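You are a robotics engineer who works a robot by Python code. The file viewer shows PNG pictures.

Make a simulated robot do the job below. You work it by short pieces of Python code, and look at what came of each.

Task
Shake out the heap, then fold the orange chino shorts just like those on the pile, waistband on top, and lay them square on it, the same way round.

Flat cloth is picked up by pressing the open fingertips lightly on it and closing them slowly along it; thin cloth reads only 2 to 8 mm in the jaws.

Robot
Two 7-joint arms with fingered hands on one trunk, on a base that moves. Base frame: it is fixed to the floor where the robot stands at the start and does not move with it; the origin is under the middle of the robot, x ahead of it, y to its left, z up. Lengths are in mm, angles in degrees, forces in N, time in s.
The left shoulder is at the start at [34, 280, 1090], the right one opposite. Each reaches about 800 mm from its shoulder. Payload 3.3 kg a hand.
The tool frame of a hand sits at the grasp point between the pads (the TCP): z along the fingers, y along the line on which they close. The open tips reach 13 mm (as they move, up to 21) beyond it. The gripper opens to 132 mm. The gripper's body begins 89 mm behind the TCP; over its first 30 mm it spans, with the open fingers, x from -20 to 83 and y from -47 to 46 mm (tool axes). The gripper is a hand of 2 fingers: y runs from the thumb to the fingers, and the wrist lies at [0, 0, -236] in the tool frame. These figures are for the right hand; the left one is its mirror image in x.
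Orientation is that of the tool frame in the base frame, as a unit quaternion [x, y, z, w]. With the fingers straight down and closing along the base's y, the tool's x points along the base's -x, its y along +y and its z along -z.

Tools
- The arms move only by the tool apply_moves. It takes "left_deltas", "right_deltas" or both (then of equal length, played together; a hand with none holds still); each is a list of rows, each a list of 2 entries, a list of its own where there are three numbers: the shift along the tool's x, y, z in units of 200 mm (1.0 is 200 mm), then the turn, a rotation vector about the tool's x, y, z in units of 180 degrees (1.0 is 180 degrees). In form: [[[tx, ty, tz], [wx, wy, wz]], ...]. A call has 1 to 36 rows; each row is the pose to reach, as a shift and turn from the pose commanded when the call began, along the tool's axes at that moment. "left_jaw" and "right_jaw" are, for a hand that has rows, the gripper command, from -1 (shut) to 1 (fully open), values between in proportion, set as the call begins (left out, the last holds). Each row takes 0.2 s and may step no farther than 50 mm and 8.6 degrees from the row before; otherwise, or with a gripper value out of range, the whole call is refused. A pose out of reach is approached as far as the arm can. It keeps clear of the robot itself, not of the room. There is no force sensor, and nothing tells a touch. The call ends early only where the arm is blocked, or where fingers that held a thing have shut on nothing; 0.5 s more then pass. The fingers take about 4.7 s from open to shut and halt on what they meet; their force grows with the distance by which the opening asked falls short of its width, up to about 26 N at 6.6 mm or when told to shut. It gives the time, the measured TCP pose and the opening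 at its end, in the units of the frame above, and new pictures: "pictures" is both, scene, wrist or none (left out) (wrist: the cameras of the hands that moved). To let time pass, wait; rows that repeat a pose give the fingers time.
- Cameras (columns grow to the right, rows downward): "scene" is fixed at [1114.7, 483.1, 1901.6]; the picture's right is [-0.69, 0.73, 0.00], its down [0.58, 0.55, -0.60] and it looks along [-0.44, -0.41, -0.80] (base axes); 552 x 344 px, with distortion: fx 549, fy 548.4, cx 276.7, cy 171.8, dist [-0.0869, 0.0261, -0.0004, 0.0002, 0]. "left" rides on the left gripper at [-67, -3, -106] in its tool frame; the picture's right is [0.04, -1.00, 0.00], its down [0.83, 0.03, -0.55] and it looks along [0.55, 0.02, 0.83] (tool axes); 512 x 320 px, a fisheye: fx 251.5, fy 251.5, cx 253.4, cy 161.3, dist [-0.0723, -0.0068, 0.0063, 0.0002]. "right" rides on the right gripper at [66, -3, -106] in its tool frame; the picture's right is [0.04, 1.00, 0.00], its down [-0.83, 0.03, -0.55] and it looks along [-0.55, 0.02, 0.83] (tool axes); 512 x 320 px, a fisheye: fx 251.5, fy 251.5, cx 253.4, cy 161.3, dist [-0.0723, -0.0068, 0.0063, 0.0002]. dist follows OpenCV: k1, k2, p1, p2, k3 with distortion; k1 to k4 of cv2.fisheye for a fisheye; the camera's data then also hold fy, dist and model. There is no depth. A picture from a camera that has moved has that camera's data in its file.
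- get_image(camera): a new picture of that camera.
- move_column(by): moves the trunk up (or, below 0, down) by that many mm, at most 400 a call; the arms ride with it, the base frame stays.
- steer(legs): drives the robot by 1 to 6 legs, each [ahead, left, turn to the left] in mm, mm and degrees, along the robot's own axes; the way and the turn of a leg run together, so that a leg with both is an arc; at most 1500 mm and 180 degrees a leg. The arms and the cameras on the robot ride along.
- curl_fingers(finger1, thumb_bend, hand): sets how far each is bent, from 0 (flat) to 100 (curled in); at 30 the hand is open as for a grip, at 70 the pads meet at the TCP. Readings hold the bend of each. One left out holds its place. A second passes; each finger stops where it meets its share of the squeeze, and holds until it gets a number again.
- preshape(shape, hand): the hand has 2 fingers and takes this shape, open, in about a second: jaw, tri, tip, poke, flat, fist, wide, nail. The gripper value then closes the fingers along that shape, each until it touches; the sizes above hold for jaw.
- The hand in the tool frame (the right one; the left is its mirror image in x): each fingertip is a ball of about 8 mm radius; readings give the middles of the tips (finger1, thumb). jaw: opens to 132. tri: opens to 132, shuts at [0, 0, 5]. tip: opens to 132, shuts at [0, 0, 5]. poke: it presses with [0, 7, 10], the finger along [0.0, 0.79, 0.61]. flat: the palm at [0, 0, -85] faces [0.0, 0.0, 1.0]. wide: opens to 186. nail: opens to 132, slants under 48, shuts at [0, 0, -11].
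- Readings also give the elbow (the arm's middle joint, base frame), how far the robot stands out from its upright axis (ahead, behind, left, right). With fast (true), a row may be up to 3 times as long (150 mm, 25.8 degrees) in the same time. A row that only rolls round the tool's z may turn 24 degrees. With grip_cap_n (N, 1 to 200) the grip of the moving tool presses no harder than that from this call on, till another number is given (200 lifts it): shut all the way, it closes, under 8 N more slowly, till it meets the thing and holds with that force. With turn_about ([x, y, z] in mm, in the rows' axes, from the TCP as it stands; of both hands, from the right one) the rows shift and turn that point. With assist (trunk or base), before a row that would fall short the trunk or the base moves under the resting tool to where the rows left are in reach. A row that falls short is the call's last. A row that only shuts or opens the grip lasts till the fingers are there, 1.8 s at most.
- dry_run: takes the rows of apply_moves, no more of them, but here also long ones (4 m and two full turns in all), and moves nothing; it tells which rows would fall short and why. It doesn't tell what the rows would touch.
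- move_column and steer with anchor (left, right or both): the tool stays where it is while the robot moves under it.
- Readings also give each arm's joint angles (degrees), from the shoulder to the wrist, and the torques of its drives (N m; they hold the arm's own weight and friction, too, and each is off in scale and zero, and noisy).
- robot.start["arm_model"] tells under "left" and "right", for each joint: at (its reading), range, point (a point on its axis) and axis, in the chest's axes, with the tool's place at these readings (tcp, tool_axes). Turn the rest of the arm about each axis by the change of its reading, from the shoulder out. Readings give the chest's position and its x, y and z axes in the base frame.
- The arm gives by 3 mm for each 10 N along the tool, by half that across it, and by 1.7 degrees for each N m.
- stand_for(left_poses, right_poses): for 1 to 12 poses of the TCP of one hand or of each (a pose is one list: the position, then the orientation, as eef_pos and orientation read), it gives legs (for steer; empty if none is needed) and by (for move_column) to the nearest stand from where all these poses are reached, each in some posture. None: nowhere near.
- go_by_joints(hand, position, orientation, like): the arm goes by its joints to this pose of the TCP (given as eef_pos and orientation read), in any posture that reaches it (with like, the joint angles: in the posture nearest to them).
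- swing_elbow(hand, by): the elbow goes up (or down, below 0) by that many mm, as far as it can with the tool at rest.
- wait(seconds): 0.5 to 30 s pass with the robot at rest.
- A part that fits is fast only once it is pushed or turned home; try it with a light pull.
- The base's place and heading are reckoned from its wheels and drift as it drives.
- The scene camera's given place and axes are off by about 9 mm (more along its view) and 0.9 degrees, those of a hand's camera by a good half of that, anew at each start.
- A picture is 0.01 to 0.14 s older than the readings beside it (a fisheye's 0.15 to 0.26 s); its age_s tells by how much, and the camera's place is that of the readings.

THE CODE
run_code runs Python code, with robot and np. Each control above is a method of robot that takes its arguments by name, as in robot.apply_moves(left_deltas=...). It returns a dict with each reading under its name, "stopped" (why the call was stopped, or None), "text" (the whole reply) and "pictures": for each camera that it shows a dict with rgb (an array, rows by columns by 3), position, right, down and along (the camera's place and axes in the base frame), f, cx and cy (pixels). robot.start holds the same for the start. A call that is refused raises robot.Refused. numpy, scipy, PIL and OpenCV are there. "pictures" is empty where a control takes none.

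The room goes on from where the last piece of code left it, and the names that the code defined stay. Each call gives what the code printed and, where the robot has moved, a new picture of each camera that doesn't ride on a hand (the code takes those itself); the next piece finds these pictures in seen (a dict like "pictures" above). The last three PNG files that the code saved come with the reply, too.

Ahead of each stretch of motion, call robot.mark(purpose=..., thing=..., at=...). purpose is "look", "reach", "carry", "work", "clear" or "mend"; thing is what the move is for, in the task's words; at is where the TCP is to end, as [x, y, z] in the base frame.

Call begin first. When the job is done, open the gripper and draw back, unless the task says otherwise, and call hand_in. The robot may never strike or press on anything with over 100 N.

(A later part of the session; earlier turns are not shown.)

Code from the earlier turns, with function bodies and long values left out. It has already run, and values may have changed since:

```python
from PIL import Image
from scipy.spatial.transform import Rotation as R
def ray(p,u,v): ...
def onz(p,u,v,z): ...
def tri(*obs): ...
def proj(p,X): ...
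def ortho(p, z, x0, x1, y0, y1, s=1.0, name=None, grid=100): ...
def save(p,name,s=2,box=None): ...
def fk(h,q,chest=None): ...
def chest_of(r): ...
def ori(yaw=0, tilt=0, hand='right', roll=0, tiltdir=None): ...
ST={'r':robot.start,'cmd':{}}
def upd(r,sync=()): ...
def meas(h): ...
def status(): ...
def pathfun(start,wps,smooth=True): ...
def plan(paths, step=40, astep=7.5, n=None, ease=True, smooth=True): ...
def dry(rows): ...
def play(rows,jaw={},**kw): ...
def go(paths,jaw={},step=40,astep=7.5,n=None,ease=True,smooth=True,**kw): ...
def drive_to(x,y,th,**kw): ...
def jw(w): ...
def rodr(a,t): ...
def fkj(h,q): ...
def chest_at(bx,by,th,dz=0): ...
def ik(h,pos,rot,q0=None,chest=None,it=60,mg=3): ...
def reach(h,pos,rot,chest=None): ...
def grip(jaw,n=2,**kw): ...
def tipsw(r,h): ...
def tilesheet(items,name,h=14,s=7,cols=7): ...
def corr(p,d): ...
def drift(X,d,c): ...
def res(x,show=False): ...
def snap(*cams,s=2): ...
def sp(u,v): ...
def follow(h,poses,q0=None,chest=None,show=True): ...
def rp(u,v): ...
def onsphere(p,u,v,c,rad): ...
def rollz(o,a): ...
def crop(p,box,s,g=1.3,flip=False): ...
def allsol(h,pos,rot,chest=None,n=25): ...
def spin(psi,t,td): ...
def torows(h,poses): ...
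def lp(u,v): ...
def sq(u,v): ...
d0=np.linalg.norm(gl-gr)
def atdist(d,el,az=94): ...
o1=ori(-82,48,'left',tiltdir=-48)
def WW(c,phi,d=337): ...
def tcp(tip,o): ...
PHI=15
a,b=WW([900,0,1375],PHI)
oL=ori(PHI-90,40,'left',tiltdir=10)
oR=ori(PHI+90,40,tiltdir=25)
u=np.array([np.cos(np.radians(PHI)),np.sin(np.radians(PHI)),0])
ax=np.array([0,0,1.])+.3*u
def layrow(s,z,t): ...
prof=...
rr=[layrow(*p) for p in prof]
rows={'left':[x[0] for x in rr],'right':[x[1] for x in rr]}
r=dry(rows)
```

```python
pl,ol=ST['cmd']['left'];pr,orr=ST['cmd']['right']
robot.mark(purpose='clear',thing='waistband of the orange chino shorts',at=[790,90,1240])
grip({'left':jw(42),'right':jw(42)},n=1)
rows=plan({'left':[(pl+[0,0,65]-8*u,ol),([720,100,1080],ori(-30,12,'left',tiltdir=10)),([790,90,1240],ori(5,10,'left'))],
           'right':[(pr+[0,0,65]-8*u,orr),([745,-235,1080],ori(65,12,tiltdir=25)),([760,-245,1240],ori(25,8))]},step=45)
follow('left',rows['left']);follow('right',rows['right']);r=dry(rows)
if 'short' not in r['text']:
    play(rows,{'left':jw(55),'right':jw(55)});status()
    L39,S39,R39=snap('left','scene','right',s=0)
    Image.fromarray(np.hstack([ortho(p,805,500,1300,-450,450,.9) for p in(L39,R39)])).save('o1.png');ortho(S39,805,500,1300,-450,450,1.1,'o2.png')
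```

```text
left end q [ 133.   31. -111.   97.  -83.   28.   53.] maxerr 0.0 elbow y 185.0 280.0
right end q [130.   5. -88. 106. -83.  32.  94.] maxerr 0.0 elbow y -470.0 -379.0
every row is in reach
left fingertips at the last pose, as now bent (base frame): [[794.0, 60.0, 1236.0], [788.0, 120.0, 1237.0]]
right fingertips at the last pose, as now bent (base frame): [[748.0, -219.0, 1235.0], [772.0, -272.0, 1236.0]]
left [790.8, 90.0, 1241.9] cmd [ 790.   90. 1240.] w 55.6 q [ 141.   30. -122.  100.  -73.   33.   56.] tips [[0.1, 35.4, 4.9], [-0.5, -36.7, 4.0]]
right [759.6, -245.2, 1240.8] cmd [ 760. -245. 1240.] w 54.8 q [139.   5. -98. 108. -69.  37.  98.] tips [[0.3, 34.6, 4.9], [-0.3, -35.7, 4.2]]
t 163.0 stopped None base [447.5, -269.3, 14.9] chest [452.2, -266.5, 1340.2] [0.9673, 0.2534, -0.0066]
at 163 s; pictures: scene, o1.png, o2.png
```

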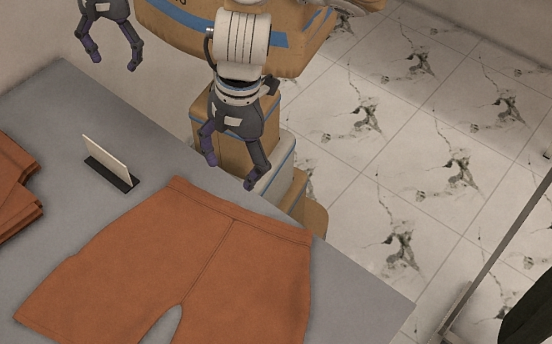

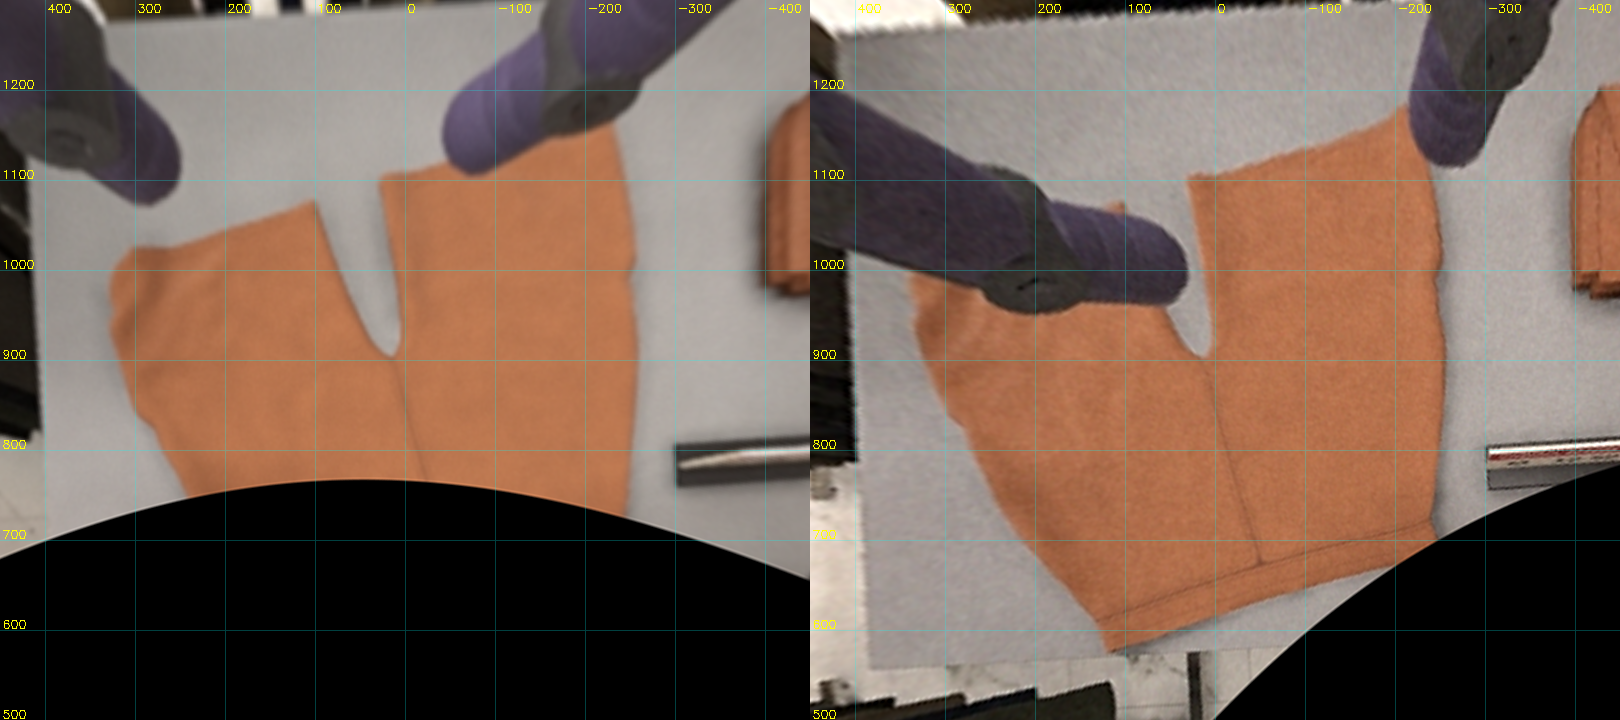

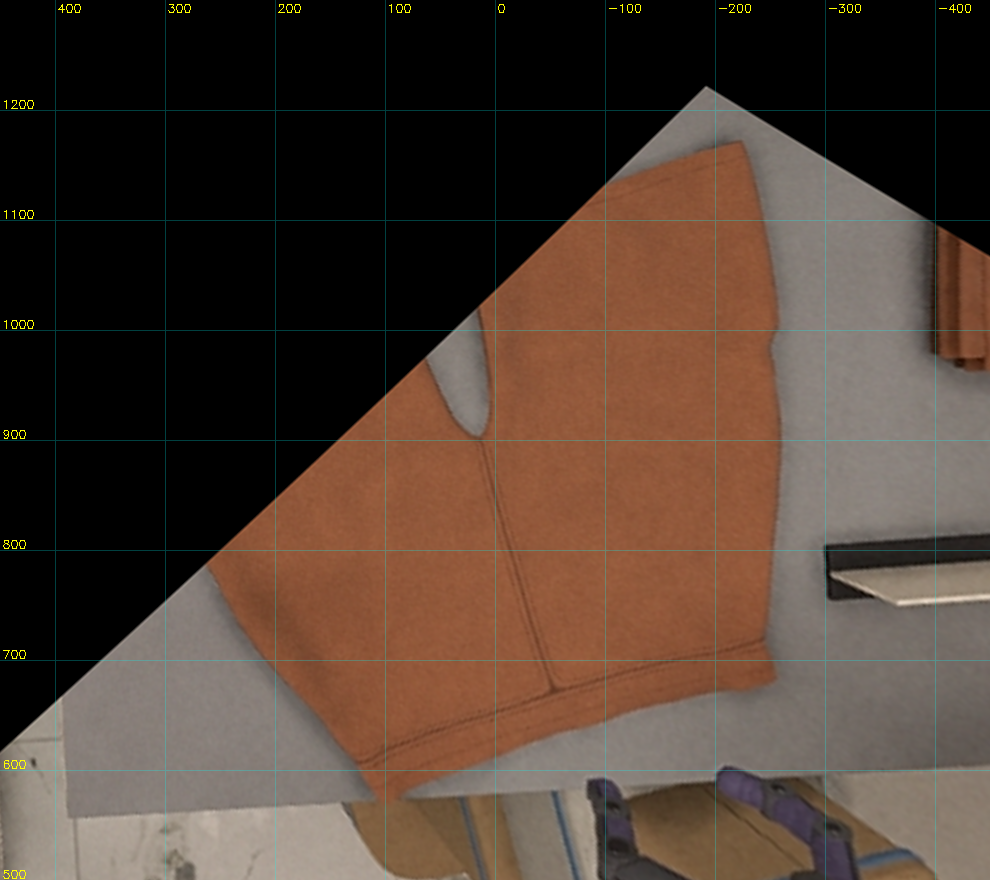

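```python
robot.mark(purpose='reach',thing='right side seam of the orange chino shorts',at=[760,-245,990])
r=robot.move_column(by=-250);upd(r,('left','right'));status()
L40,S40,R40=snap('left','scene','right',s=0);save(L40,'o1.png',1.5);save(R40,'o2.png',1.5)
CW=np.array([632,-65,0.]);PH=16.4
U=np.array([np.cos(np.radians(PH)),np.sin(np.radians(PH)),0]);N=np.array([-U[1],U[0],0])
def pat(a,b,z=808): return CW+a*U+b*N+[0,0,z]
for base in((447.5,-269.3,15),(470,-250,20),(470,-250,25),(480,-240,20),(485,-240,25)):
    ch=chest_at(*base);s=''
    for uu in(330,380,430):
        for t in(35,45,55):
            for yaw in(PH,PH-20):
                e=reach('left',pat(uu,-275),rollz(ori(yaw,t,'left'),180),ch)[1];s+=f'{e:4.0f}'
        s+=' |'
    print(base,s)
```

```text
left [789.9, 90.2, 992.7] cmd [789.9  90.2 992.7] w 55.6 q [ 138.   34. -109.  102.  -84.   28.   56.] tips [[0.1, 35.4, 4.9], [-0.5, -36.7, 4.0]]
right [759.3, -245.7, 991.4] cmd [ 759.3 -245.7  991.4] w 54.8 q [134.   5. -85. 109. -84.  32.  98.] tips [[0.3, 34.6, 4.9], [-0.3, -35.7, 4.2]]
t 166.6 stopped None base [447.5, -269.3, 14.9] chest [464.2, -263.4, 1091.7] [0.9652, 0.2527, -0.0677]
(447.5, -269.3, 15)   42  19  29   0  21   0 |  56  60  43  18  34   0 |  75  76  62  46  54  26 |
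(470, -250, 20)   62  37  48  17  40   1 |  74  52  61  33  53  17 |  92 101  80  56  71  42 |
(470, -250, 25)   79  56  66  36  58  20 |  93  73  81  54  73  39 | 113  95 101  79  92  63 |
(480, -240, 20)   63  38  50  19  42   3 |  74  52  62  32  54  17 |  91 100  79  53  70  38 |
(485, -240, 25)   78  54  66  35  57  19 |  91  70  79  50  70  35 | 109  90  97  72  88  58 |
at 167 s; pictures: scene, o1.png, o2.png
```

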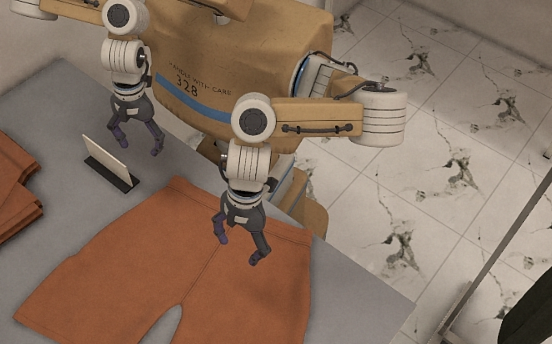

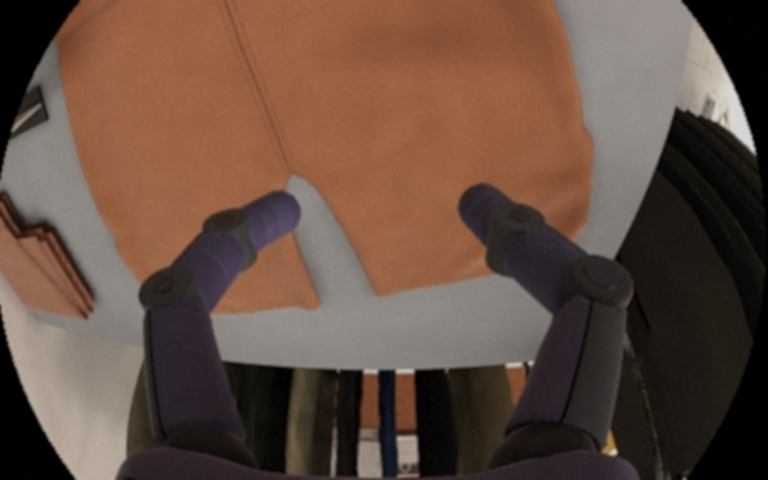

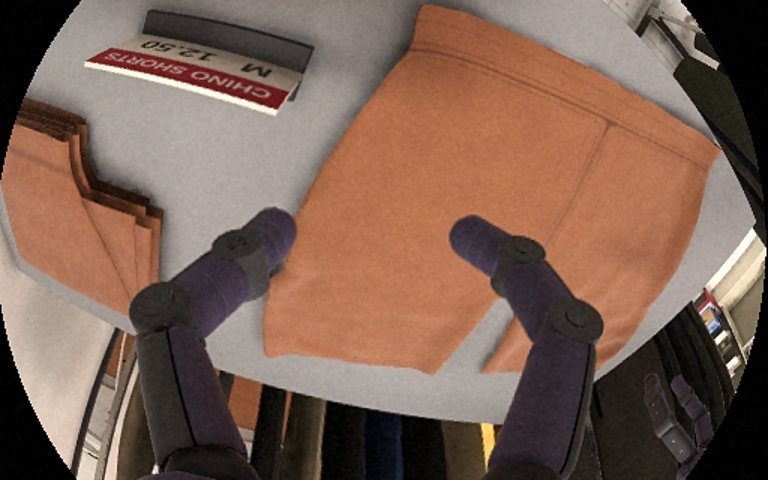

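```python
def asif(base,poses):
    bx,by,bt=ST['r']['robot x, y, heading'];Rz=R.from_euler('z',bt-base[2],degrees=True)
    return [(Rz.apply(p-np.array([base[0],base[1],0]))+[bx,by,0],Rz*o) for p,o in poses]
def dryq(rows):
    t=robot.dry_run(**{h+'_deltas':torows(h,v[:36]) for h,v in rows.items()})['text']
    return ' / '.join(l[:150] for l in t.split('\n') if 'fingertips' not in l)
def arc(a,b0,b1,h,n,z0=812,z1=830):
    th=np.linspace(0,np.pi,n+1)
    return [pat(a,(b0+b1)/2-(b1-b0)/2*np.cos(t),z0+(z1-z0)*t/np.pi+h*np.sin(t)) for t in th]
for hd in(15,22,28,35):
  for tend,td in((15,90),(35,90),(50,80)):
    P_=arc(22,-178,178,150,12);poses=[tcp(p,ori(PH,tend*(i/12)**1.5,tiltdir=PH+td)) for i,p in enumerate(P_)]
    print(hd,tend,dryq({'right':asif((447.5,-269.3,hd),poses)}))
```

```text
15 15 right hand would fall short: row 5, 6, 7, 8, 9, 10, 11, 12, 13 (row 5: the arm would meet the robot's body; short by 7.0 mm and 0.0 degrees; no clear 
15 35 right hand would fall short: row 6, 7, 8, 9, 10, 11, 12, 13 (row 6: the arm would meet the robot's body; short by 19.0 mm and 1.0 degrees; no clear po
15 50 right hand would fall short: row 7, 8, 9, 10, 11, 12, 13 (row 7: the arm would meet the robot's body; short by 35.0 mm and 3.0 degrees; no clear postu
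22 15 right hand would fall short: row 7, 8, 9, 10, 11, 12, 13 (row 7: the arm would meet the robot's body; short by 46.0 mm and 1.0 degrees; no clear postu
22 35 right hand would fall short: row 7, 8, 9, 10, 11, 12, 13 (row 7: the arm would meet the robot's body; short by 12.0 mm and 1.0 degrees; no clear postu
22 50 right hand would fall short: row 8, 9, 10, 11, 12, 13 (row 8: the arm would meet the robot's body; short by 23.0 mm and 2.0 degrees; no clear posture 
28 15 right hand would fall short: row 7, 8, 9, 10, 11, 12, 13 (row 7: the arm would meet the robot's body; short by 35.0 mm and 1.0 degrees; no clear postu
28 35 right hand would fall short: row 8, 9, 10, 11, 12, 13 (row 8: the arm would meet the robot's body; short by 23.0 mm and 2.0 degrees; no clear posture 
28 50 right hand would fall short: row 9, 10, 11, 12, 13 (row 9: the arm would meet the robot's body; short by 34.0 mm and 4.0 degrees; no clear posture rea
35 15 right hand would fall short: row 8, 9, 10, 11, 12, 13 (row 8: the arm would meet the robot's body; short by 42.0 mm and 1.0 degrees; no clear posture 
35 35 right hand would fall short: row 9, 10, 11, 12, 13 (row 9: the arm would meet the robot's body; short by 22.0 mm and 2.0 degrees; the last pose is in 
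35 50 right hand would fall short: row 9, 10, 11, 12, 13 (row 9: the arm would meet the robot's body; short by 4.0 mm and 0.0 degrees; another posture of th
at 167 s; pictures: scene
```

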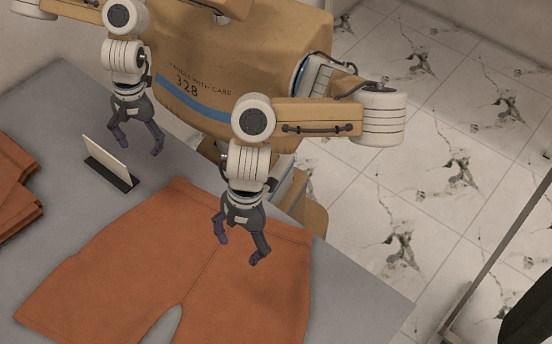

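```python
def asif2(base,dz,poses):
    c1,A1=chest_at(*base,dz);A1=A1@R.from_euler('y',-dz*0.014,degrees=True).as_matrix()
    c1=c1-dz*0.048*A1[:,0]*[1,1,0]
    c0,A0=chest_of(ST['r']);Q=R.from_matrix(A0@A1.T)
    return [(Q.apply(p-c1)+c0,Q*o) for p,o in poses]
import re
def firstbad(t):
    if 'every row' in t: return 'ok'
    m=re.search(r'\(row (\d+): ([^;]*)',t);return f'{m.group(1)}:{m.group(2)[-14:]}'
for base in((447.5,-269.3,15),(447.5,-269.3,30),(447.5,-269.3,40),(400,-240,32)):
  for dz in(0,150):
    s=''
    for yaw in(PH,PH+179):
      for tend,td in((35,90),(55,90)):
        P_=arc(25,-178,178,130,12);poses=[tcp(p,ori(yaw,tend*min(1,i/8),tiltdir=PH+td)) for i,p in enumerate(P_)]
        s+=' | '+firstbad(dryq({'right':asif2(base,dz,poses)}))
    print(base,dz,s)
```

```text
(447.5, -269.3, 15) 0  | 8:e robot's body | 11:e robot's body | 8:e robot's body | 11:e robot's body
(447.5, -269.3, 15) 150  | 8:e robot's body | 11:e robot's body | 8:e robot's body | 11:e robot's body
(447.5, -269.3, 30) 0  | 10:e robot's body | ok | 10:e robot's body | ok
(447.5, -269.3, 30) 150  | 11:e robot's body | ok | 10:e robot's body | 13:e robot's body
(447.5, -269.3, 40) 0  | 11:e robot's body | 2: the shoulder) | 11:e robot's body | 2: the shoulder)
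(447.5, -269.3, 40) 150  | 13:e robot's body | ok | 12:e robot's body | ok
(400, -240, 32) 0  | ok | ok | ok | ok
(400, -240, 32) 150  | 13:e robot's body | ok | 13:e robot's body | ok
at 167 s; pictures: scene
```

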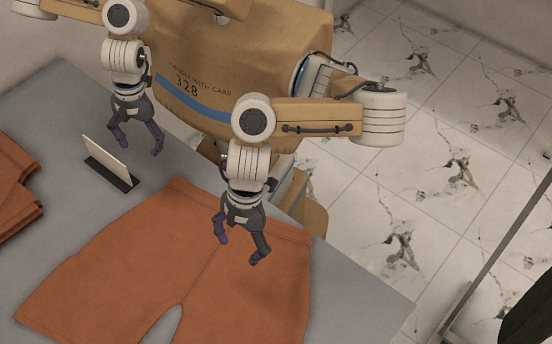

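```python
Image.fromarray(np.hstack([ortho(p,806,640,1200,-330,-100,2.0,grid=50) for p in(S40,R40)])).save('o3.png')
oLg=rollz(ori(-2,54,'left'),180)
oRg=ori(PH,0)
gL=np.array([1066,-229,808.]);gR=pat(22,-195+21,808);print(gR)
rows=plan({'left':[([905,-40,960],rollz(ori(2,30,'left'),90)),(gL-oLg.apply([0,0,5])+[-15,0,55],rollz(ori(-2,54,'left'),179.9))],
           'right':[([735,-238,935],ori(20,4)),(gR+[0,0,65],oRg)]},astep=8.3)
print(len(rows['left']));follow('left',rows['left']);follow('right',rows['right']);r=dry(rows)
rows2={'left':rows['left']+[tcp(gL,oLg)],'right':rows['right']+[tcp(gR,oRg)]};print(dryq(rows2))
```

```text
[ 702.23232093 -225.70911952  808.        ]
25
left end q [  97.  -22. -108.   51.  -47.  -31. -127.] maxerr 0.0 elbow y -53.0 190.0
right end q [118.  -5. -92. 113. -77.  21. 119.] maxerr 0.0 elbow y -469.0 -410.0
left hand would fall short: row 20, 24 (row 20: the arm would meet the robot's body; short by 6.0 mm and 2.0 degrees; another posture of the arm reaches the last pose; with assist the robot looks for a place from which the rows are in reach)
left fingertips at the last pose, as now bent (base frame): [[1053.0, -194.0, 862.0], [1049.0, -265.0, 863.0]]
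right fingertips at the last pose, as now bent (base frame): [[693.0, -191.0, 867.0], [713.0, -260.0, 868.0]]
left hand would fall short: row 20, 24, 26 (row 20: the arm would meet the robot's body; short by 6.0 mm and 2.0 degrees; no clear posture reaches the
at 167 s; pictures: scene, o3.png
```

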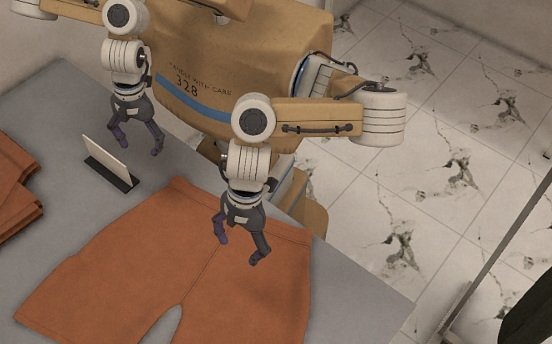

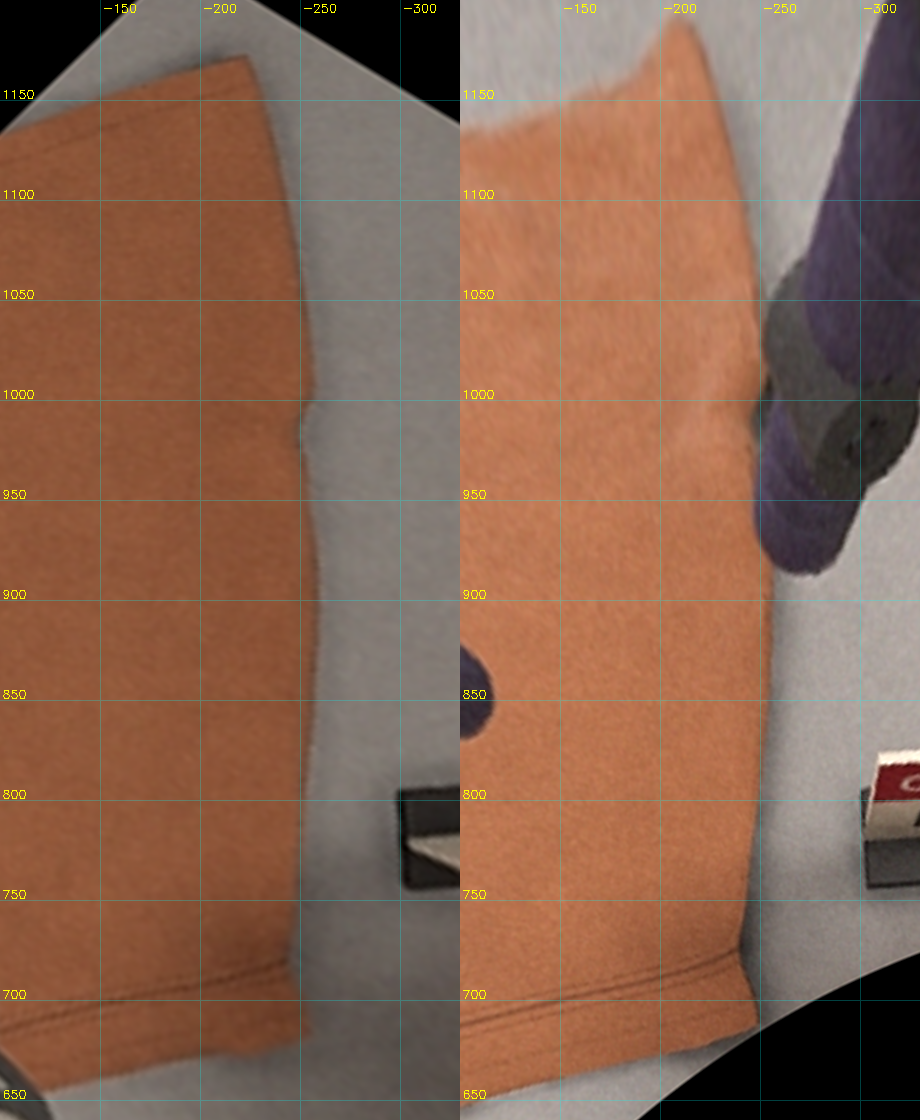

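```python
def edgeR(x): return np.interp(x,[900,950,1010,1050,1100,1170],[-257,-253,-254,-250,-242,-222])
def tst(base,x,yaw,t,rt=0):
    oL_=rollz(ori(yaw,t,'left'),179.9);g=np.array([x,edgeR(x)+21,808.]);oR_=ori(PH,rt,tiltdir=PH+90)
    Lp=asif(base,[([905,-20,960],rollz(ori(2,30,'left'),90)),tcp(g+[-15,0,55],oL_),tcp(g,oL_)]);Rp=asif(base,[([735,-238,935],ori(20,4)),tcp(gR+[0,0,65],oR_),tcp(gR,oR_)])
    rows={'left':[(np.array(p,float),o) for p,o in Lp],'right':[(np.array(p,float),o) for p,o in Rp]}
    return firstbad(dryq(rows))
_as=asif
def asif(base,poses): return _as(base,[(np.array(p,float),o) for p,o in poses])
for base in((447.5,-269.3,14.9),(450,-255,5),(455,-240,0)):
    for x in(1030,1066,1110):
        print(base,x,[(yaw,t,tst(base,x,yaw,t)) for yaw,t in((0,45),(0,55),(-15,45),(-15,55),(-25,55))])
```

```text
(447.5, -269.3, 14.9) 1030 [(0, 45, "2:e robot's body"), (0, 55, "2:e robot's body"), (-15, 45, 'ok'), (-15, 55, 'ok'), (-25, 55, 'ok')]
(447.5, -269.3, 14.9) 1066 [(0, 45, "2:e robot's body"), (0, 55, "2:e robot's body"), (-15, 45, "2:e robot's body"), (-15, 55, 'ok'), (-25, 55, 'ok')]
(447.5, -269.3, 14.9) 1110 [(0, 45, "2:e robot's body"), (0, 55, "2:e robot's body"), (-15, 45, "2:e robot's body"), (-15, 55, "2:e robot's body"), (-25, 55, "3:e robot's body")]
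(450, -255, 5) 1030 [(0, 45, '2: the other arm'), (0, 55, '2: the other arm'), (-15, 45, 'ok'), (-15, 55, 'ok'), (-25, 55, 'ok')]
(450, -255, 5) 1066 [(0, 45, "2:e robot's body"), (0, 55, '2: the other arm'), (-15, 45, 'ok'), (-15, 55, 'ok'), (-25, 55, 'ok')]
(450, -255, 5) 1110 [(0, 45, "2:e robot's body"), (0, 55, "2:e robot's body"), (-15, 45, 'ok'), (-15, 55, 'ok'), (-25, 55, 'ok')]
(455, -240, 0) 1030 [(0, 45, '2: the other arm'), (0, 55, '2: the other arm'), (-15, 45, 'ok'), (-15, 55, 'ok'), (-25, 55, 'ok')]
(455, -240, 0) 1066 [(0, 45, 'ok'), (0, 55, 'ok'), (-15, 45, 'ok'), (-15, 55, 'ok'), (-25, 55, 'ok')]
(455, -240, 0) 1110 [(0, 45, "3:e robot's body"), (0, 55, 'ok'), (-15, 45, 'ok'), (-15, 55, 'ok'), (-25, 55, 'ok')]
at 167 s; pictures: scene
```

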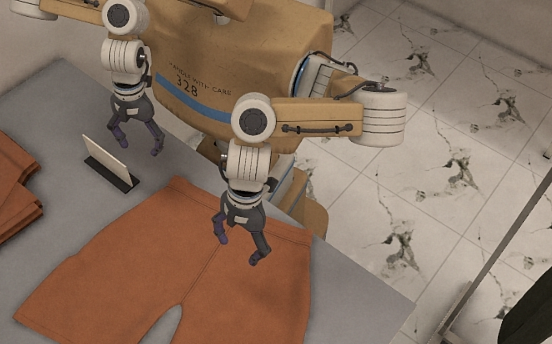

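```python
oLg=rollz(ori(-14,55,'left'),179.9)
gL=np.array([1064,edgeR(1064)+22,808.])
rows=plan({'left':[([905,-30,960],rollz(ori(-5,30,'left'),90)),tcp(gL+[-15,4,55],oLg)],
           'right':[([735,-238,935],ori(20,4)),tcp(gR+[0,0,60],oRg)]},astep=8.3)
t=dryq({'left':rows['left']+[tcp(gL,oLg)],'right':rows['right']+[tcp(gR,oRg)]});print(t,len(rows['left']))
if 'short' not in t:
    robot.mark(purpose='reach',thing='right side seam of the orange chino shorts',at=list(map(float,gL)))
    play(rows,{'left':jw(52),'right':jw(52)});status()
    L41,S41,R41=snap('left','scene','right',s=0);save(L41,'o1.png',2);save(R41,'o2.png',2)
```

```text
every row is in reach 26
left [1044.9, -220.9, 865.5] cmd [1044.2 -220.6  866.4] w 53.0 q [ 106.  -13. -120.   68.  -32.  -24. -125.] tips [[0.1, 34.0, 4.9], [-0.1, -34.7, 4.2]]
right [702.7, -225.6, 872.9] cmd [ 702.2 -225.7  874. ] w 52.2 q [125.  -6. -97. 114. -67.  24. 122.] tips [[0.0, 33.6, 5.2], [0.1, -35.0, 3.7]]
t 173.1 stopped None base [447.5, -269.3, 14.9] chest [465.4, -264.3, 1089.3] [0.965, 0.2528, -0.0695]
at 173 s; pictures: scene, o1.png, o2.png
```

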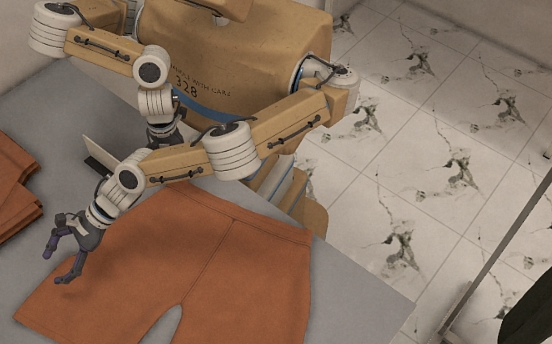

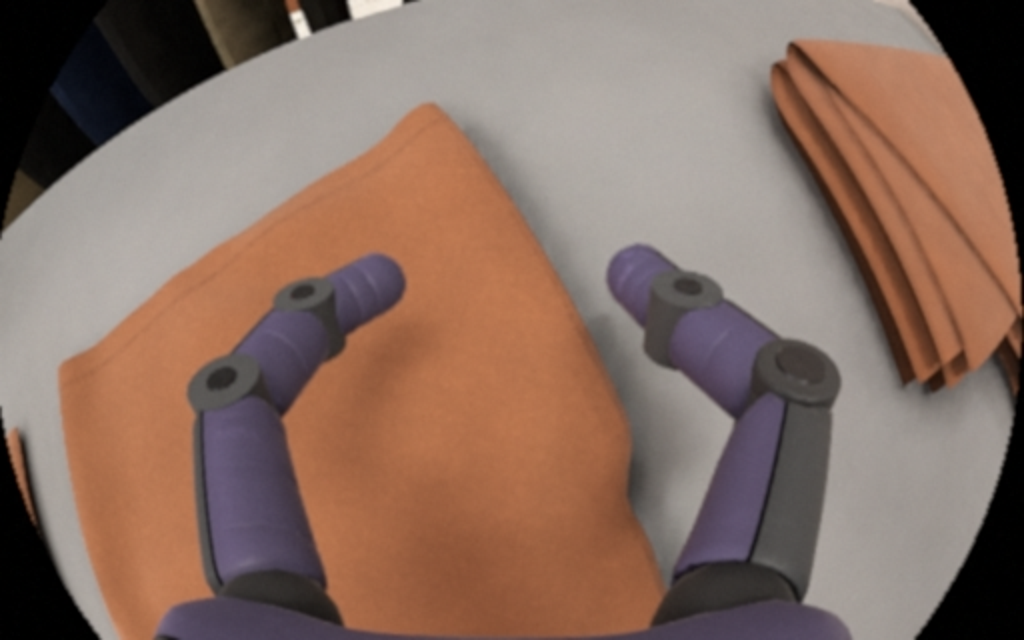

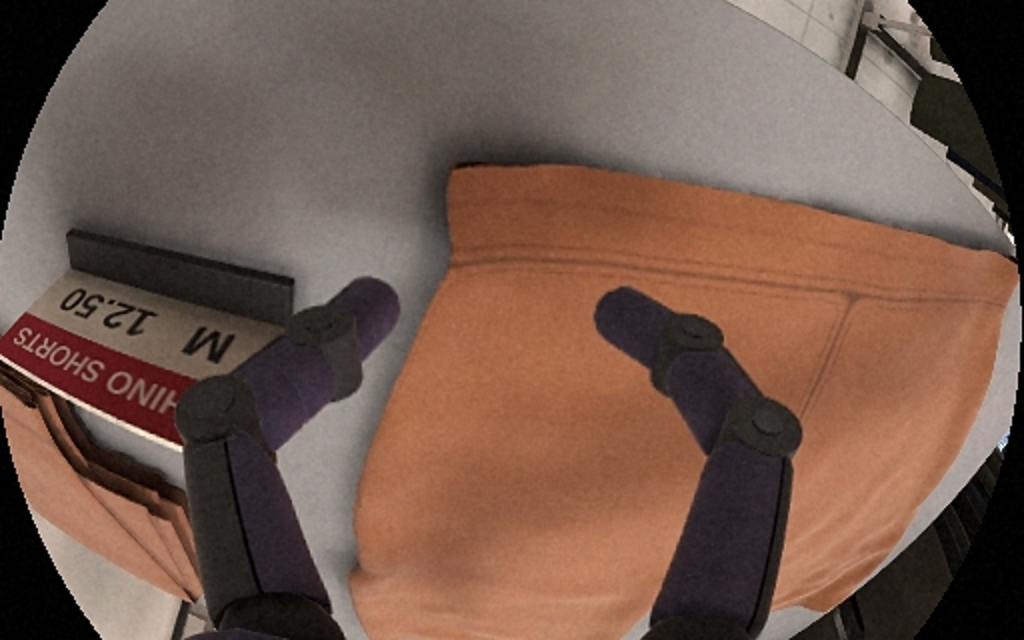

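```python
def h2(u,v): return (u/2-.25,v/2-.25)
def h15(u,v): return (u/1.5-.17,v/1.5-.17)
print('T',tri((R41,*h2(853,296)),(R40,*h15(610,122)),(S40,234,219)))
print('Wr',tri((R41,*h2(452,168)),(R40,*h15(423,5))),tri((R41,*h2(452,168)),(S40,173,175.5)))
print('Wseam',tri((R41,*h2(452,263)),(R40,*h15(411,47))))
print('sign base',tri((R41,*h2(292,278)),(R40,*h15(313,48))),tri((R41,*h2(68,233)),(R40,*h15(147,12))))
print('innerR',tri((L41,*h2(60,368)),(L40,*h15(318,307)),(R40,*h15(434,373))))
print('crotch',tri((L40,*h15(291,175)),(S40,181,304)))
print('Hr',tri((L41,*h2(430,102)),(R40,*h15(267,356)),(S40,13,318)))
print('left edge',[onz(L41,*h2(*p),806).round() for p in((530,228),(580,312),(620,405))])
print('right edge',[onz(R41,*h2(*p),808).round() for p in((450,175),(447,210),(452,260))])
```

```text
T (array([674.2, -51.9, 807.8]), [0.6, 0.3, 0.9])
Wr (array([ 688.3, -248.5,  809.5]), [0.4, 0.4]) (array([ 688.7, -249.9,  811.2]), [1.6, 1.6])
Wseam (array([ 722.7, -238.9,  812.6]), [0.4, 0.4])
sign base (array([ 758.6, -304.6,  798.9]), [0.6, 0.6]) (array([ 771. , -465.2,  801.1]), [0.1, 0.1])
innerR (array([1096.9,   26.1,  811.4]), [0.4, 0.4, 0.7])
crotch (array([901.3,  15.2, 806.1]), [1.6, 1.6])
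Hr (array([1171.8, -214.9,  815.1]), [1.1, 0.9, 1.5])
left edge [array([1094., -242.,  806.]), array([1054., -250.,  806.]), array([1016., -253.,  806.])]
right edge [array([ 691., -249.,  808.]), array([ 705., -246.,  808.]), array([ 724., -239.,  808.])]
at 173 s; pictures: none, as the robot has not moved
```

```python
def tcp(tip,o): return (np.array(tip,float)-o.apply([0,0,5]),o)
gR=np.array([707,-245,805.])+19*N;gL=np.array([1064,-249+20,805.])
t0={h:np.array(ST['r'][h+'_joint torques']) for h in('left','right')}
go({'left':[tcp(gL+[0,0,12],oLg),tcp(gL,oLg)],'right':[tcp(gR+[0,0,12],oRg),tcp(gR,oRg)]},step=14);status()
for h in t0: print(h,t0[h],ST['r'][h+'_joint torques'],np.round(tipsw(ST['r'],h),1))
L42,R42=snap('left','right',s=0);save(L42,'o1.png',2);save(R42,'o2.png',2)
```

```text
left [1061.2, -227.8, 811.9] cmd [1060.  -228.   807.9] w 53.2 q [  93.  -16. -120.   54.  -26.  -24. -138.] tips [[0.1, 34.0, 4.9], [-0.1, -34.7, 4.2]]
right [701.5, -224.6, 814.1] cmd [ 701.6 -226.8  810. ] w 52.8 q [ 117.   -8. -104.  114.  -64.   13.  122.] tips [[-0.7, 32.0, 4.2], [0.1, -35.0, 3.7]]
t 175.0 stopped None base [447.5, -269.3, 14.9] chest [463.2, -264.7, 1091.6] [0.9652, 0.2528, -0.0666]
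left [11.    2.04  6.55 -2.69  1.09 -0.41 -0.06] [6.65, -0.07, 2.78, -1.0, -1.09, 0.85, 0.18] [[1073.3 -195.8  809.1]
 [1056.2 -262.3  809.6]]
right [10.65  3.27  5.01 -3.31  0.    0.02 -0.19] [7.66, 1.55, 1.28, -1.17, -0.37, 0.23, -0.2] [[ 693.3 -193.6  810.3]
 [ 711.1 -258.2  809.9]]
at 175 s; pictures: scene, o1.png, o2.png
```

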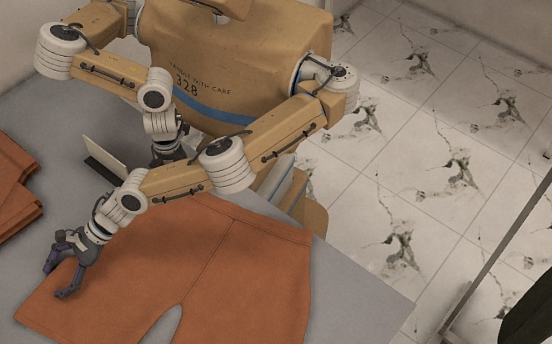

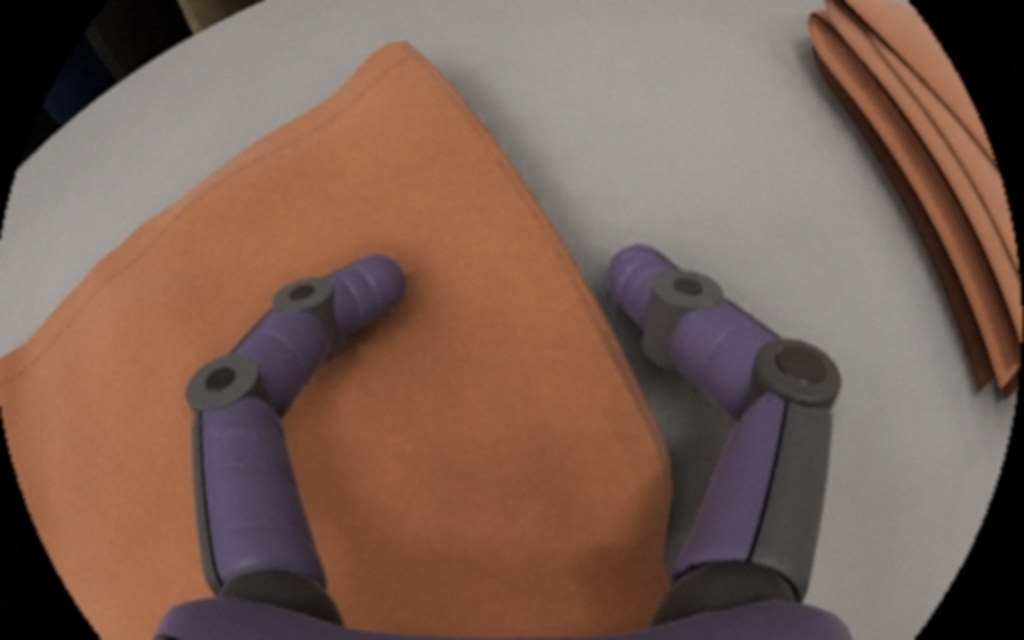

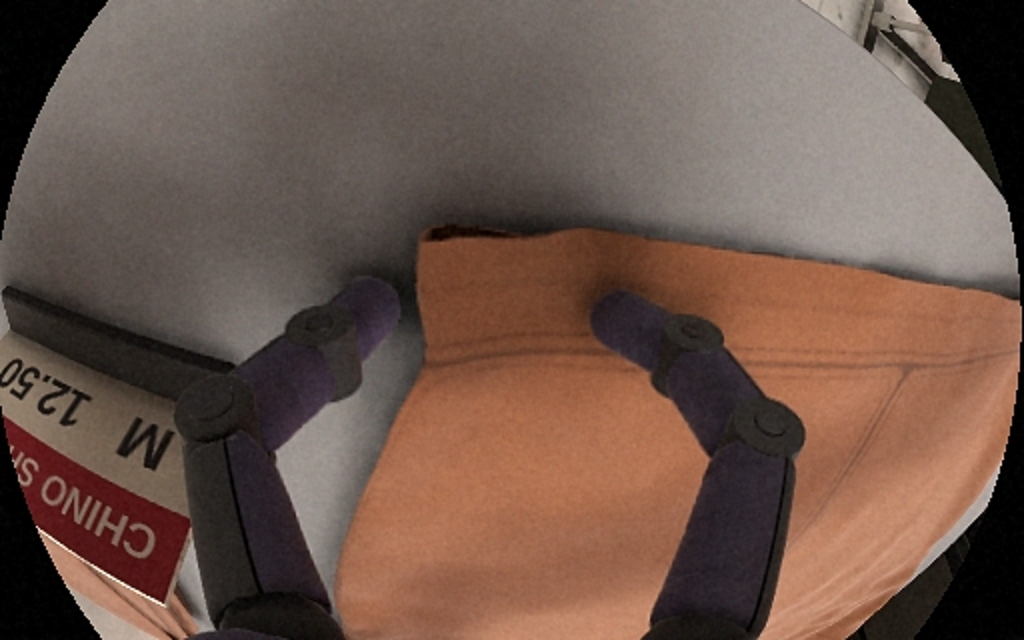

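```python
robot.mark(purpose='work',thing='pinch the side seam of the orange chino shorts',at=list(map(float,gL)))
rows={h:[(ST['cmd'][h][0]+[0,0,2],ST['cmd'][h][1])]*10 for h in('left','right')}
play(rows,{'left':-1,'right':-1});grip({'left':-1,'right':-1},n=1);status()
L43,R43=snap('left','right',s=0);save(L43,'o1.png',2);save(R43,'o2.png',2)
```

```text
left [1061.0, -227.2, 811.2] cmd [1060.  -228.   809.9] w 12.6 q [  93.  -16. -120.   54.  -26.  -24. -138.] tips [[-0.4, 21.8, 2.6], [0.1, 4.9, -0.5]]
right [701.8, -224.3, 813.5] cmd [ 701.6 -226.8  812. ] w 17.4 q [ 117.   -8. -104.  114.  -64.   13.  122.] tips [[-0.2, 24.9, 1.9], [0.0, 4.4, 0.7]]
t 178.2 stopped None base [447.5, -269.2, 14.9] chest [464.0, -264.2, 1091.1] [0.9651, 0.2529, -0.0676]
at 179 s; pictures: scene, o1.png, o2.png
```

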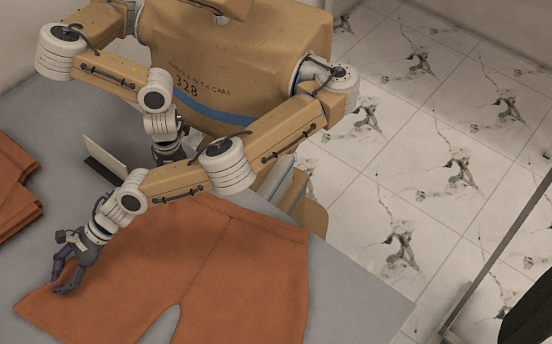

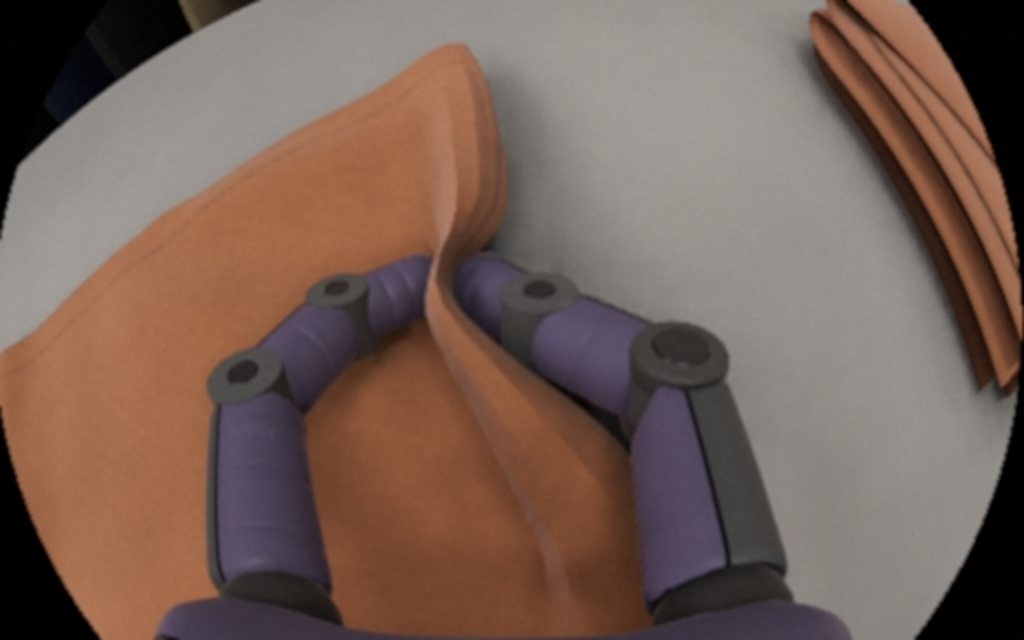

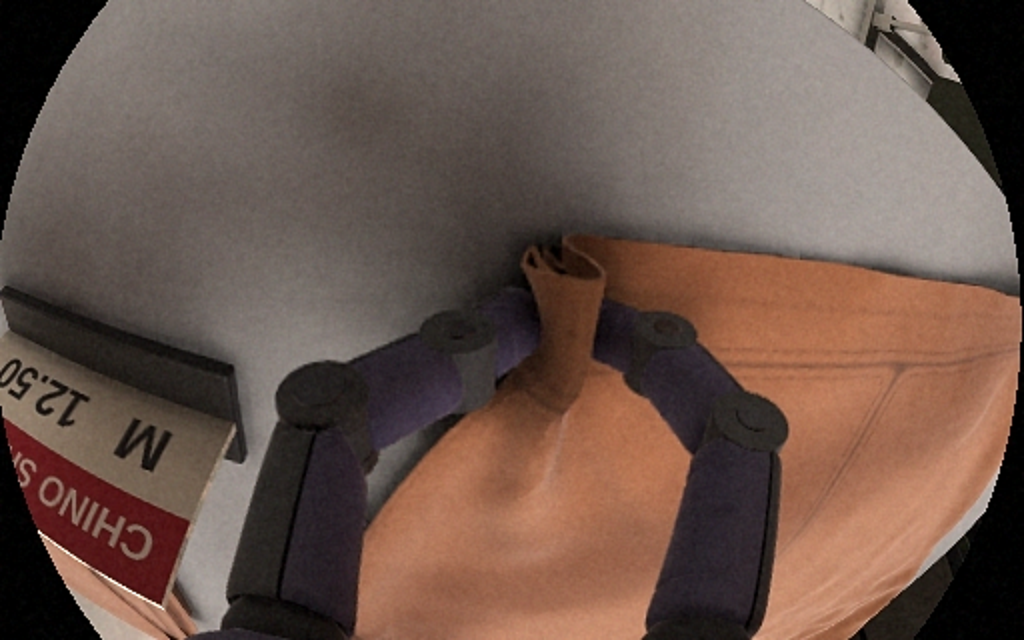

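```python
def pinch(h): return np.mean(tipsw(ST['r'],h),0)
def topat(X): d=np.array(X)-CW;return np.array([d@U,d@N,X[2]]).round(1)
offs={h:np.mean(ST['r'][h+'_fingertips'],0) for h in('left','right')};print(offs,topat(pinch('left')),topat(pinch('right')))
def tcpo(h,tip,o): return (np.array(tip,float)-o.apply(offs[h]),o)
sL=topat(pinch('left'));sR=topat(pinch('right'))
def foldpose(th,eL=(378,225,832),eR=(22,122,834),tR=40):
    f=(1-np.cos(np.radians(th)))/2;s=np.sin(np.radians(th));k=th/180
    L_=pat(sL[0]+(eL[0]-sL[0])*f,sL[1]+(eL[1]-sL[1])*f,sL[2]+(eL[2]-sL[2])*k+195*s)
    R_=pat(sR[0]+(eR[0]-sR[0])*f,sR[1]+(eR[1]-sR[1])*f,sR[2]+(eR[2]-sR[2])*k+110*s)
    oL_=rollz(ori(-14+36*f,55-8*f,'left'),179.9-60*k)
    oR_=ori(PH,tR*min(1,k/.6),tiltdir=PH+90)
    return tcpo('left',L_,oL_),tcpo('right',R_,oR_)
def mk(ths,**kw):
    x=[foldpose(t,**kw) for t in ths];return {'left':[a[0] for a in x],'right':[a[1] for a in x]}
th1=[3,9,17,26,35,44,53,62,70,77,82,85];th2=[88,94,102,111,120,129,138,147,156,164,171,176,180]
print(dryq(mk(th1)))
for base in((447.5,-269.3,15),(447.5,-269.3,25),(432,-255,28),(420,-250,28)):
  for tR in(30,40,50):
    r2=mk(th2,tR=tR);print(base,tR,dryq({h:asif(base,v) for h,v in r2.items()}))
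```

```text
{'left': array([-0.15, 13.35,  1.05]), 'right': array([-0.1 , 14.65,  1.3 ])} [ 373.3 -265.7  810.7] [  22.1 -157.9  812.4]
every row is in reach
(447.5, -269.3, 15) 30 right hand would fall short: row 5, 6, 7, 8, 9, 10, 11, 12, 13 (row 5: the arm would meet the robot's body; short by 21.0 mm and 0.0 degrees; no clear
(447.5, -269.3, 15) 40 right hand would fall short: row 7, 8, 9, 10, 11, 12, 13 (row 7: the arm would meet the robot's body; short by 12.0 mm and 0.0 degrees; no clear postu
(447.5, -269.3, 15) 50 right hand would fall short: row 12, 13 (row 12: the arm would meet the robot's body; short by 8.0 mm and 0.0 degrees; the last pose is in reach with 
(447.5, -269.3, 25) 30 right hand would fall short: row 7, 8, 9, 10, 11, 12, 13 (row 7: the arm would meet the robot's body; short by 10.0 mm and 0.0 degrees; no clear postu
(447.5, -269.3, 25) 40 every row is in reach
(447.5, -269.3, 25) 50 every row is in reach
(432, -255, 28) 30 every row is in reach
(432, -255, 28) 40 every row is in reach
(432, -255, 28) 50 every row is in reach
(420, -250, 28) 30 every row is in reach
(420, -250, 28) 40 every row is in reach
(420, -250, 28) 50 every row is in reach
at 179 s; pictures: scene
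```

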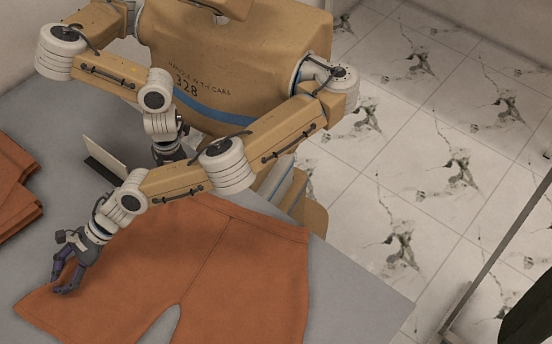

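```python
rows=mk(th1,tR=38);t=dryq(rows);print(t)
if 'short' not in t:
    robot.mark(purpose='work',thing='fold the orange chino shorts in half, leg on leg',at=list(map(float,pat(378,225,832))))
    play(rows);status()
    L44,S44,R44=snap('left','scene','right',s=0);save(L44,'o1.png',1.5);save(R44,'o2.png',1.5);save(S44,'o3.png',3,(0,100,400,344))
```

```text
every row is in reach
left [1007.9, -10.8, 1019.0] cmd [1007.5  -10.7 1020.5] w 8.8 q [116.  18. -92.  88. -67. -22. -96.] tips [[0.6, 21.8, 3.6], [0.5, 5.0, 2.4]]
right [666.7, -99.9, 924.2] cmd [ 665.3 -100.5  926. ] w 11.0 q [119.  -2. -90. 113. -52.   8. 123.] tips [[0.4, 23.1, 3.8], [-0.1, 6.3, 0.9]]
t 182.3 stopped None base [447.5, -269.3, 14.9] chest [465.2, -263.4, 1090.4] [0.9651, 0.2527, -0.0691]
at 183 s; pictures: scene, o1.png, o2.png, o3.png
```

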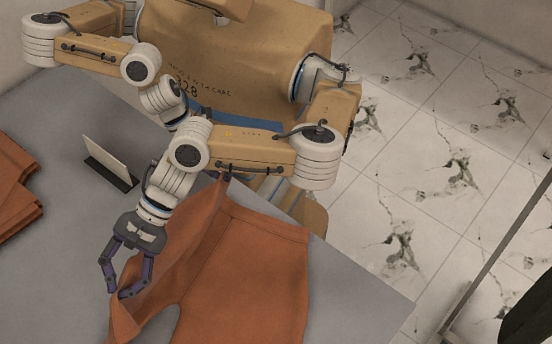

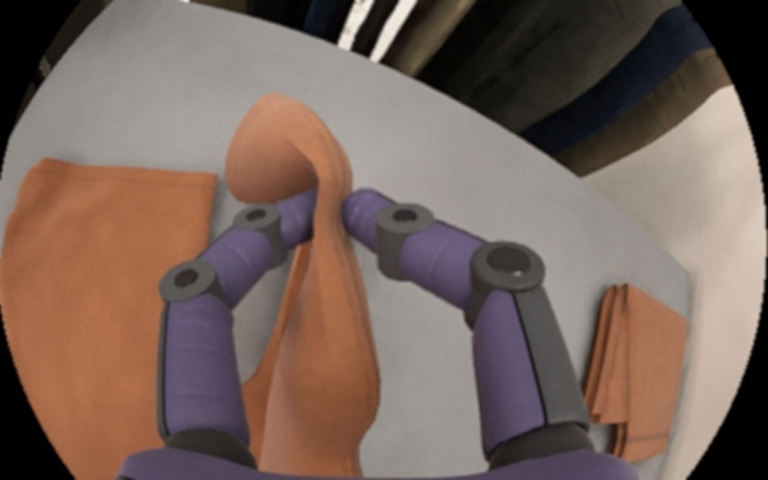

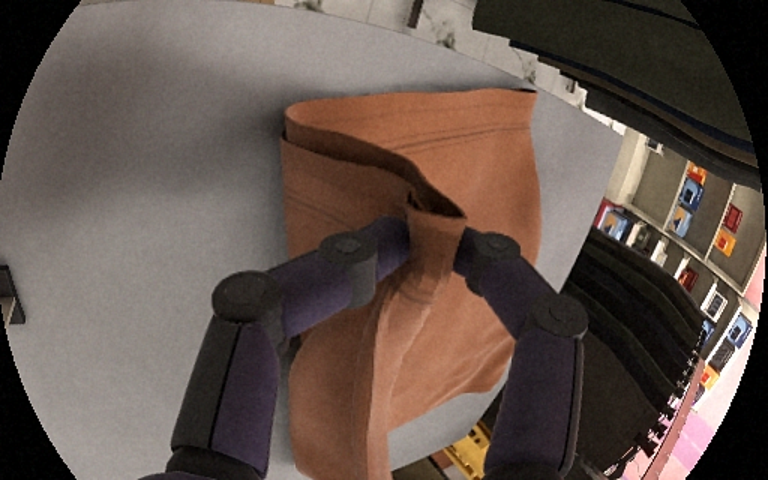

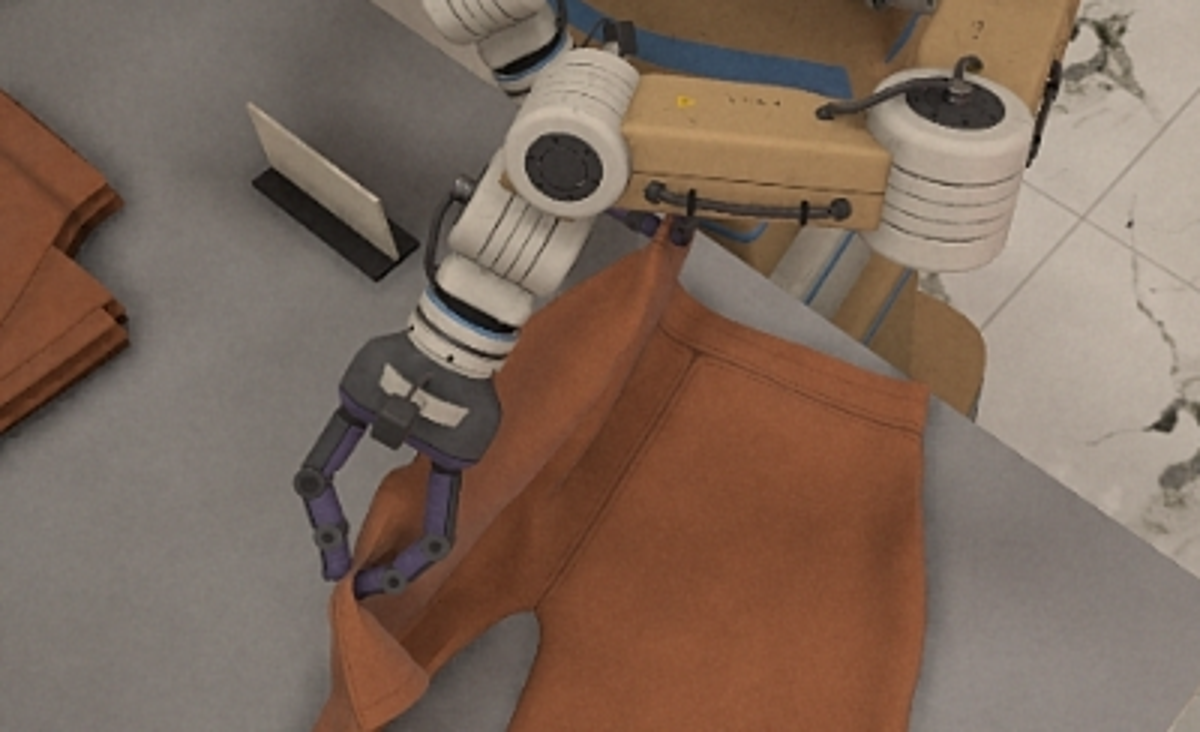

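```python
def arc_leg(x,y,th):
    a,l,t=drive_to(x,y,th);w=np.radians(t)
    if abs(w)<1e-4: return [a,l,t]
    V=np.array([[np.sin(w),-(1-np.cos(w))],[1-np.cos(w),np.sin(w)]])/w;v=np.linalg.solve(V,[a,l]);return [float(v[0]),float(v[1]),t]
r=robot.steer(legs=[arc_leg(432,-255,28)],anchor='both');print(r['stopped']);upd(r,('left','right'));status()
offs={h:np.mean(ST['r'][h+'_fingertips'],0) for h in('left','right')};print(topat(pinch('left')),topat(pinch('right')))
rows=mk(th2[:-4],tR=36);t=dryq(mk(th2,tR=36));print(t)
if 'short' not in t:
    play(rows);status()
    L45,S45,R45=snap('left','scene','right',s=0);save(L45,'o1.png',1.5);save(R45,'o2.png',1.5);save(S45,'o3.png',3,(0,100,400,344))
```

```text
None
left [1009.2, -13.8, 1019.2] cmd [1009.2  -13.8 1019.2] w 8.8 q [ 114.   -6.  -94.   58.  -56.  -12. -112.] tips [[0.6, 21.8, 3.6], [0.5, 5.0, 2.4]]
right [667.5, -101.7, 924.4] cmd [ 667.5 -101.7  924.4] w 11.0 q [120.  12. -90. 128. -55.   3. 135.] tips [[0.4, 23.1, 3.8], [-0.1, 6.3, 0.9]]
t 187.2 stopped None base [431.7, -255.2, 27.6] chest [449.5, -246.8, 1090.2] [0.8838, 0.4628, -0.0692]
[ 377.2  -45.7 1012. ] [ 23.7 -31.3 929.7]
every row is in reach
left [943.9, 232.9, 918.4] cmd [944.5 231.7 918.5] w 8.8 q [101.  23. -93.  70. -54. -23. -94.] tips [[0.6, 21.8, 3.6], [0.5, 5.0, 2.4]]
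right [625.7, 35.0, 868.5] cmd [626.   34.  869.1] w 11.0 q [109. -10. -98. 100. -47.  -7. 124.] tips [[0.4, 23.1, 3.8], [-0.1, 6.3, 0.9]]
t 190.1 stopped None base [431.7, -255.3, 27.6] chest [448.8, -245.1, 1090.0] [0.8839, 0.4624, -0.0695]
at 190 s; pictures: scene, o1.png, o2.png, o3.png
```

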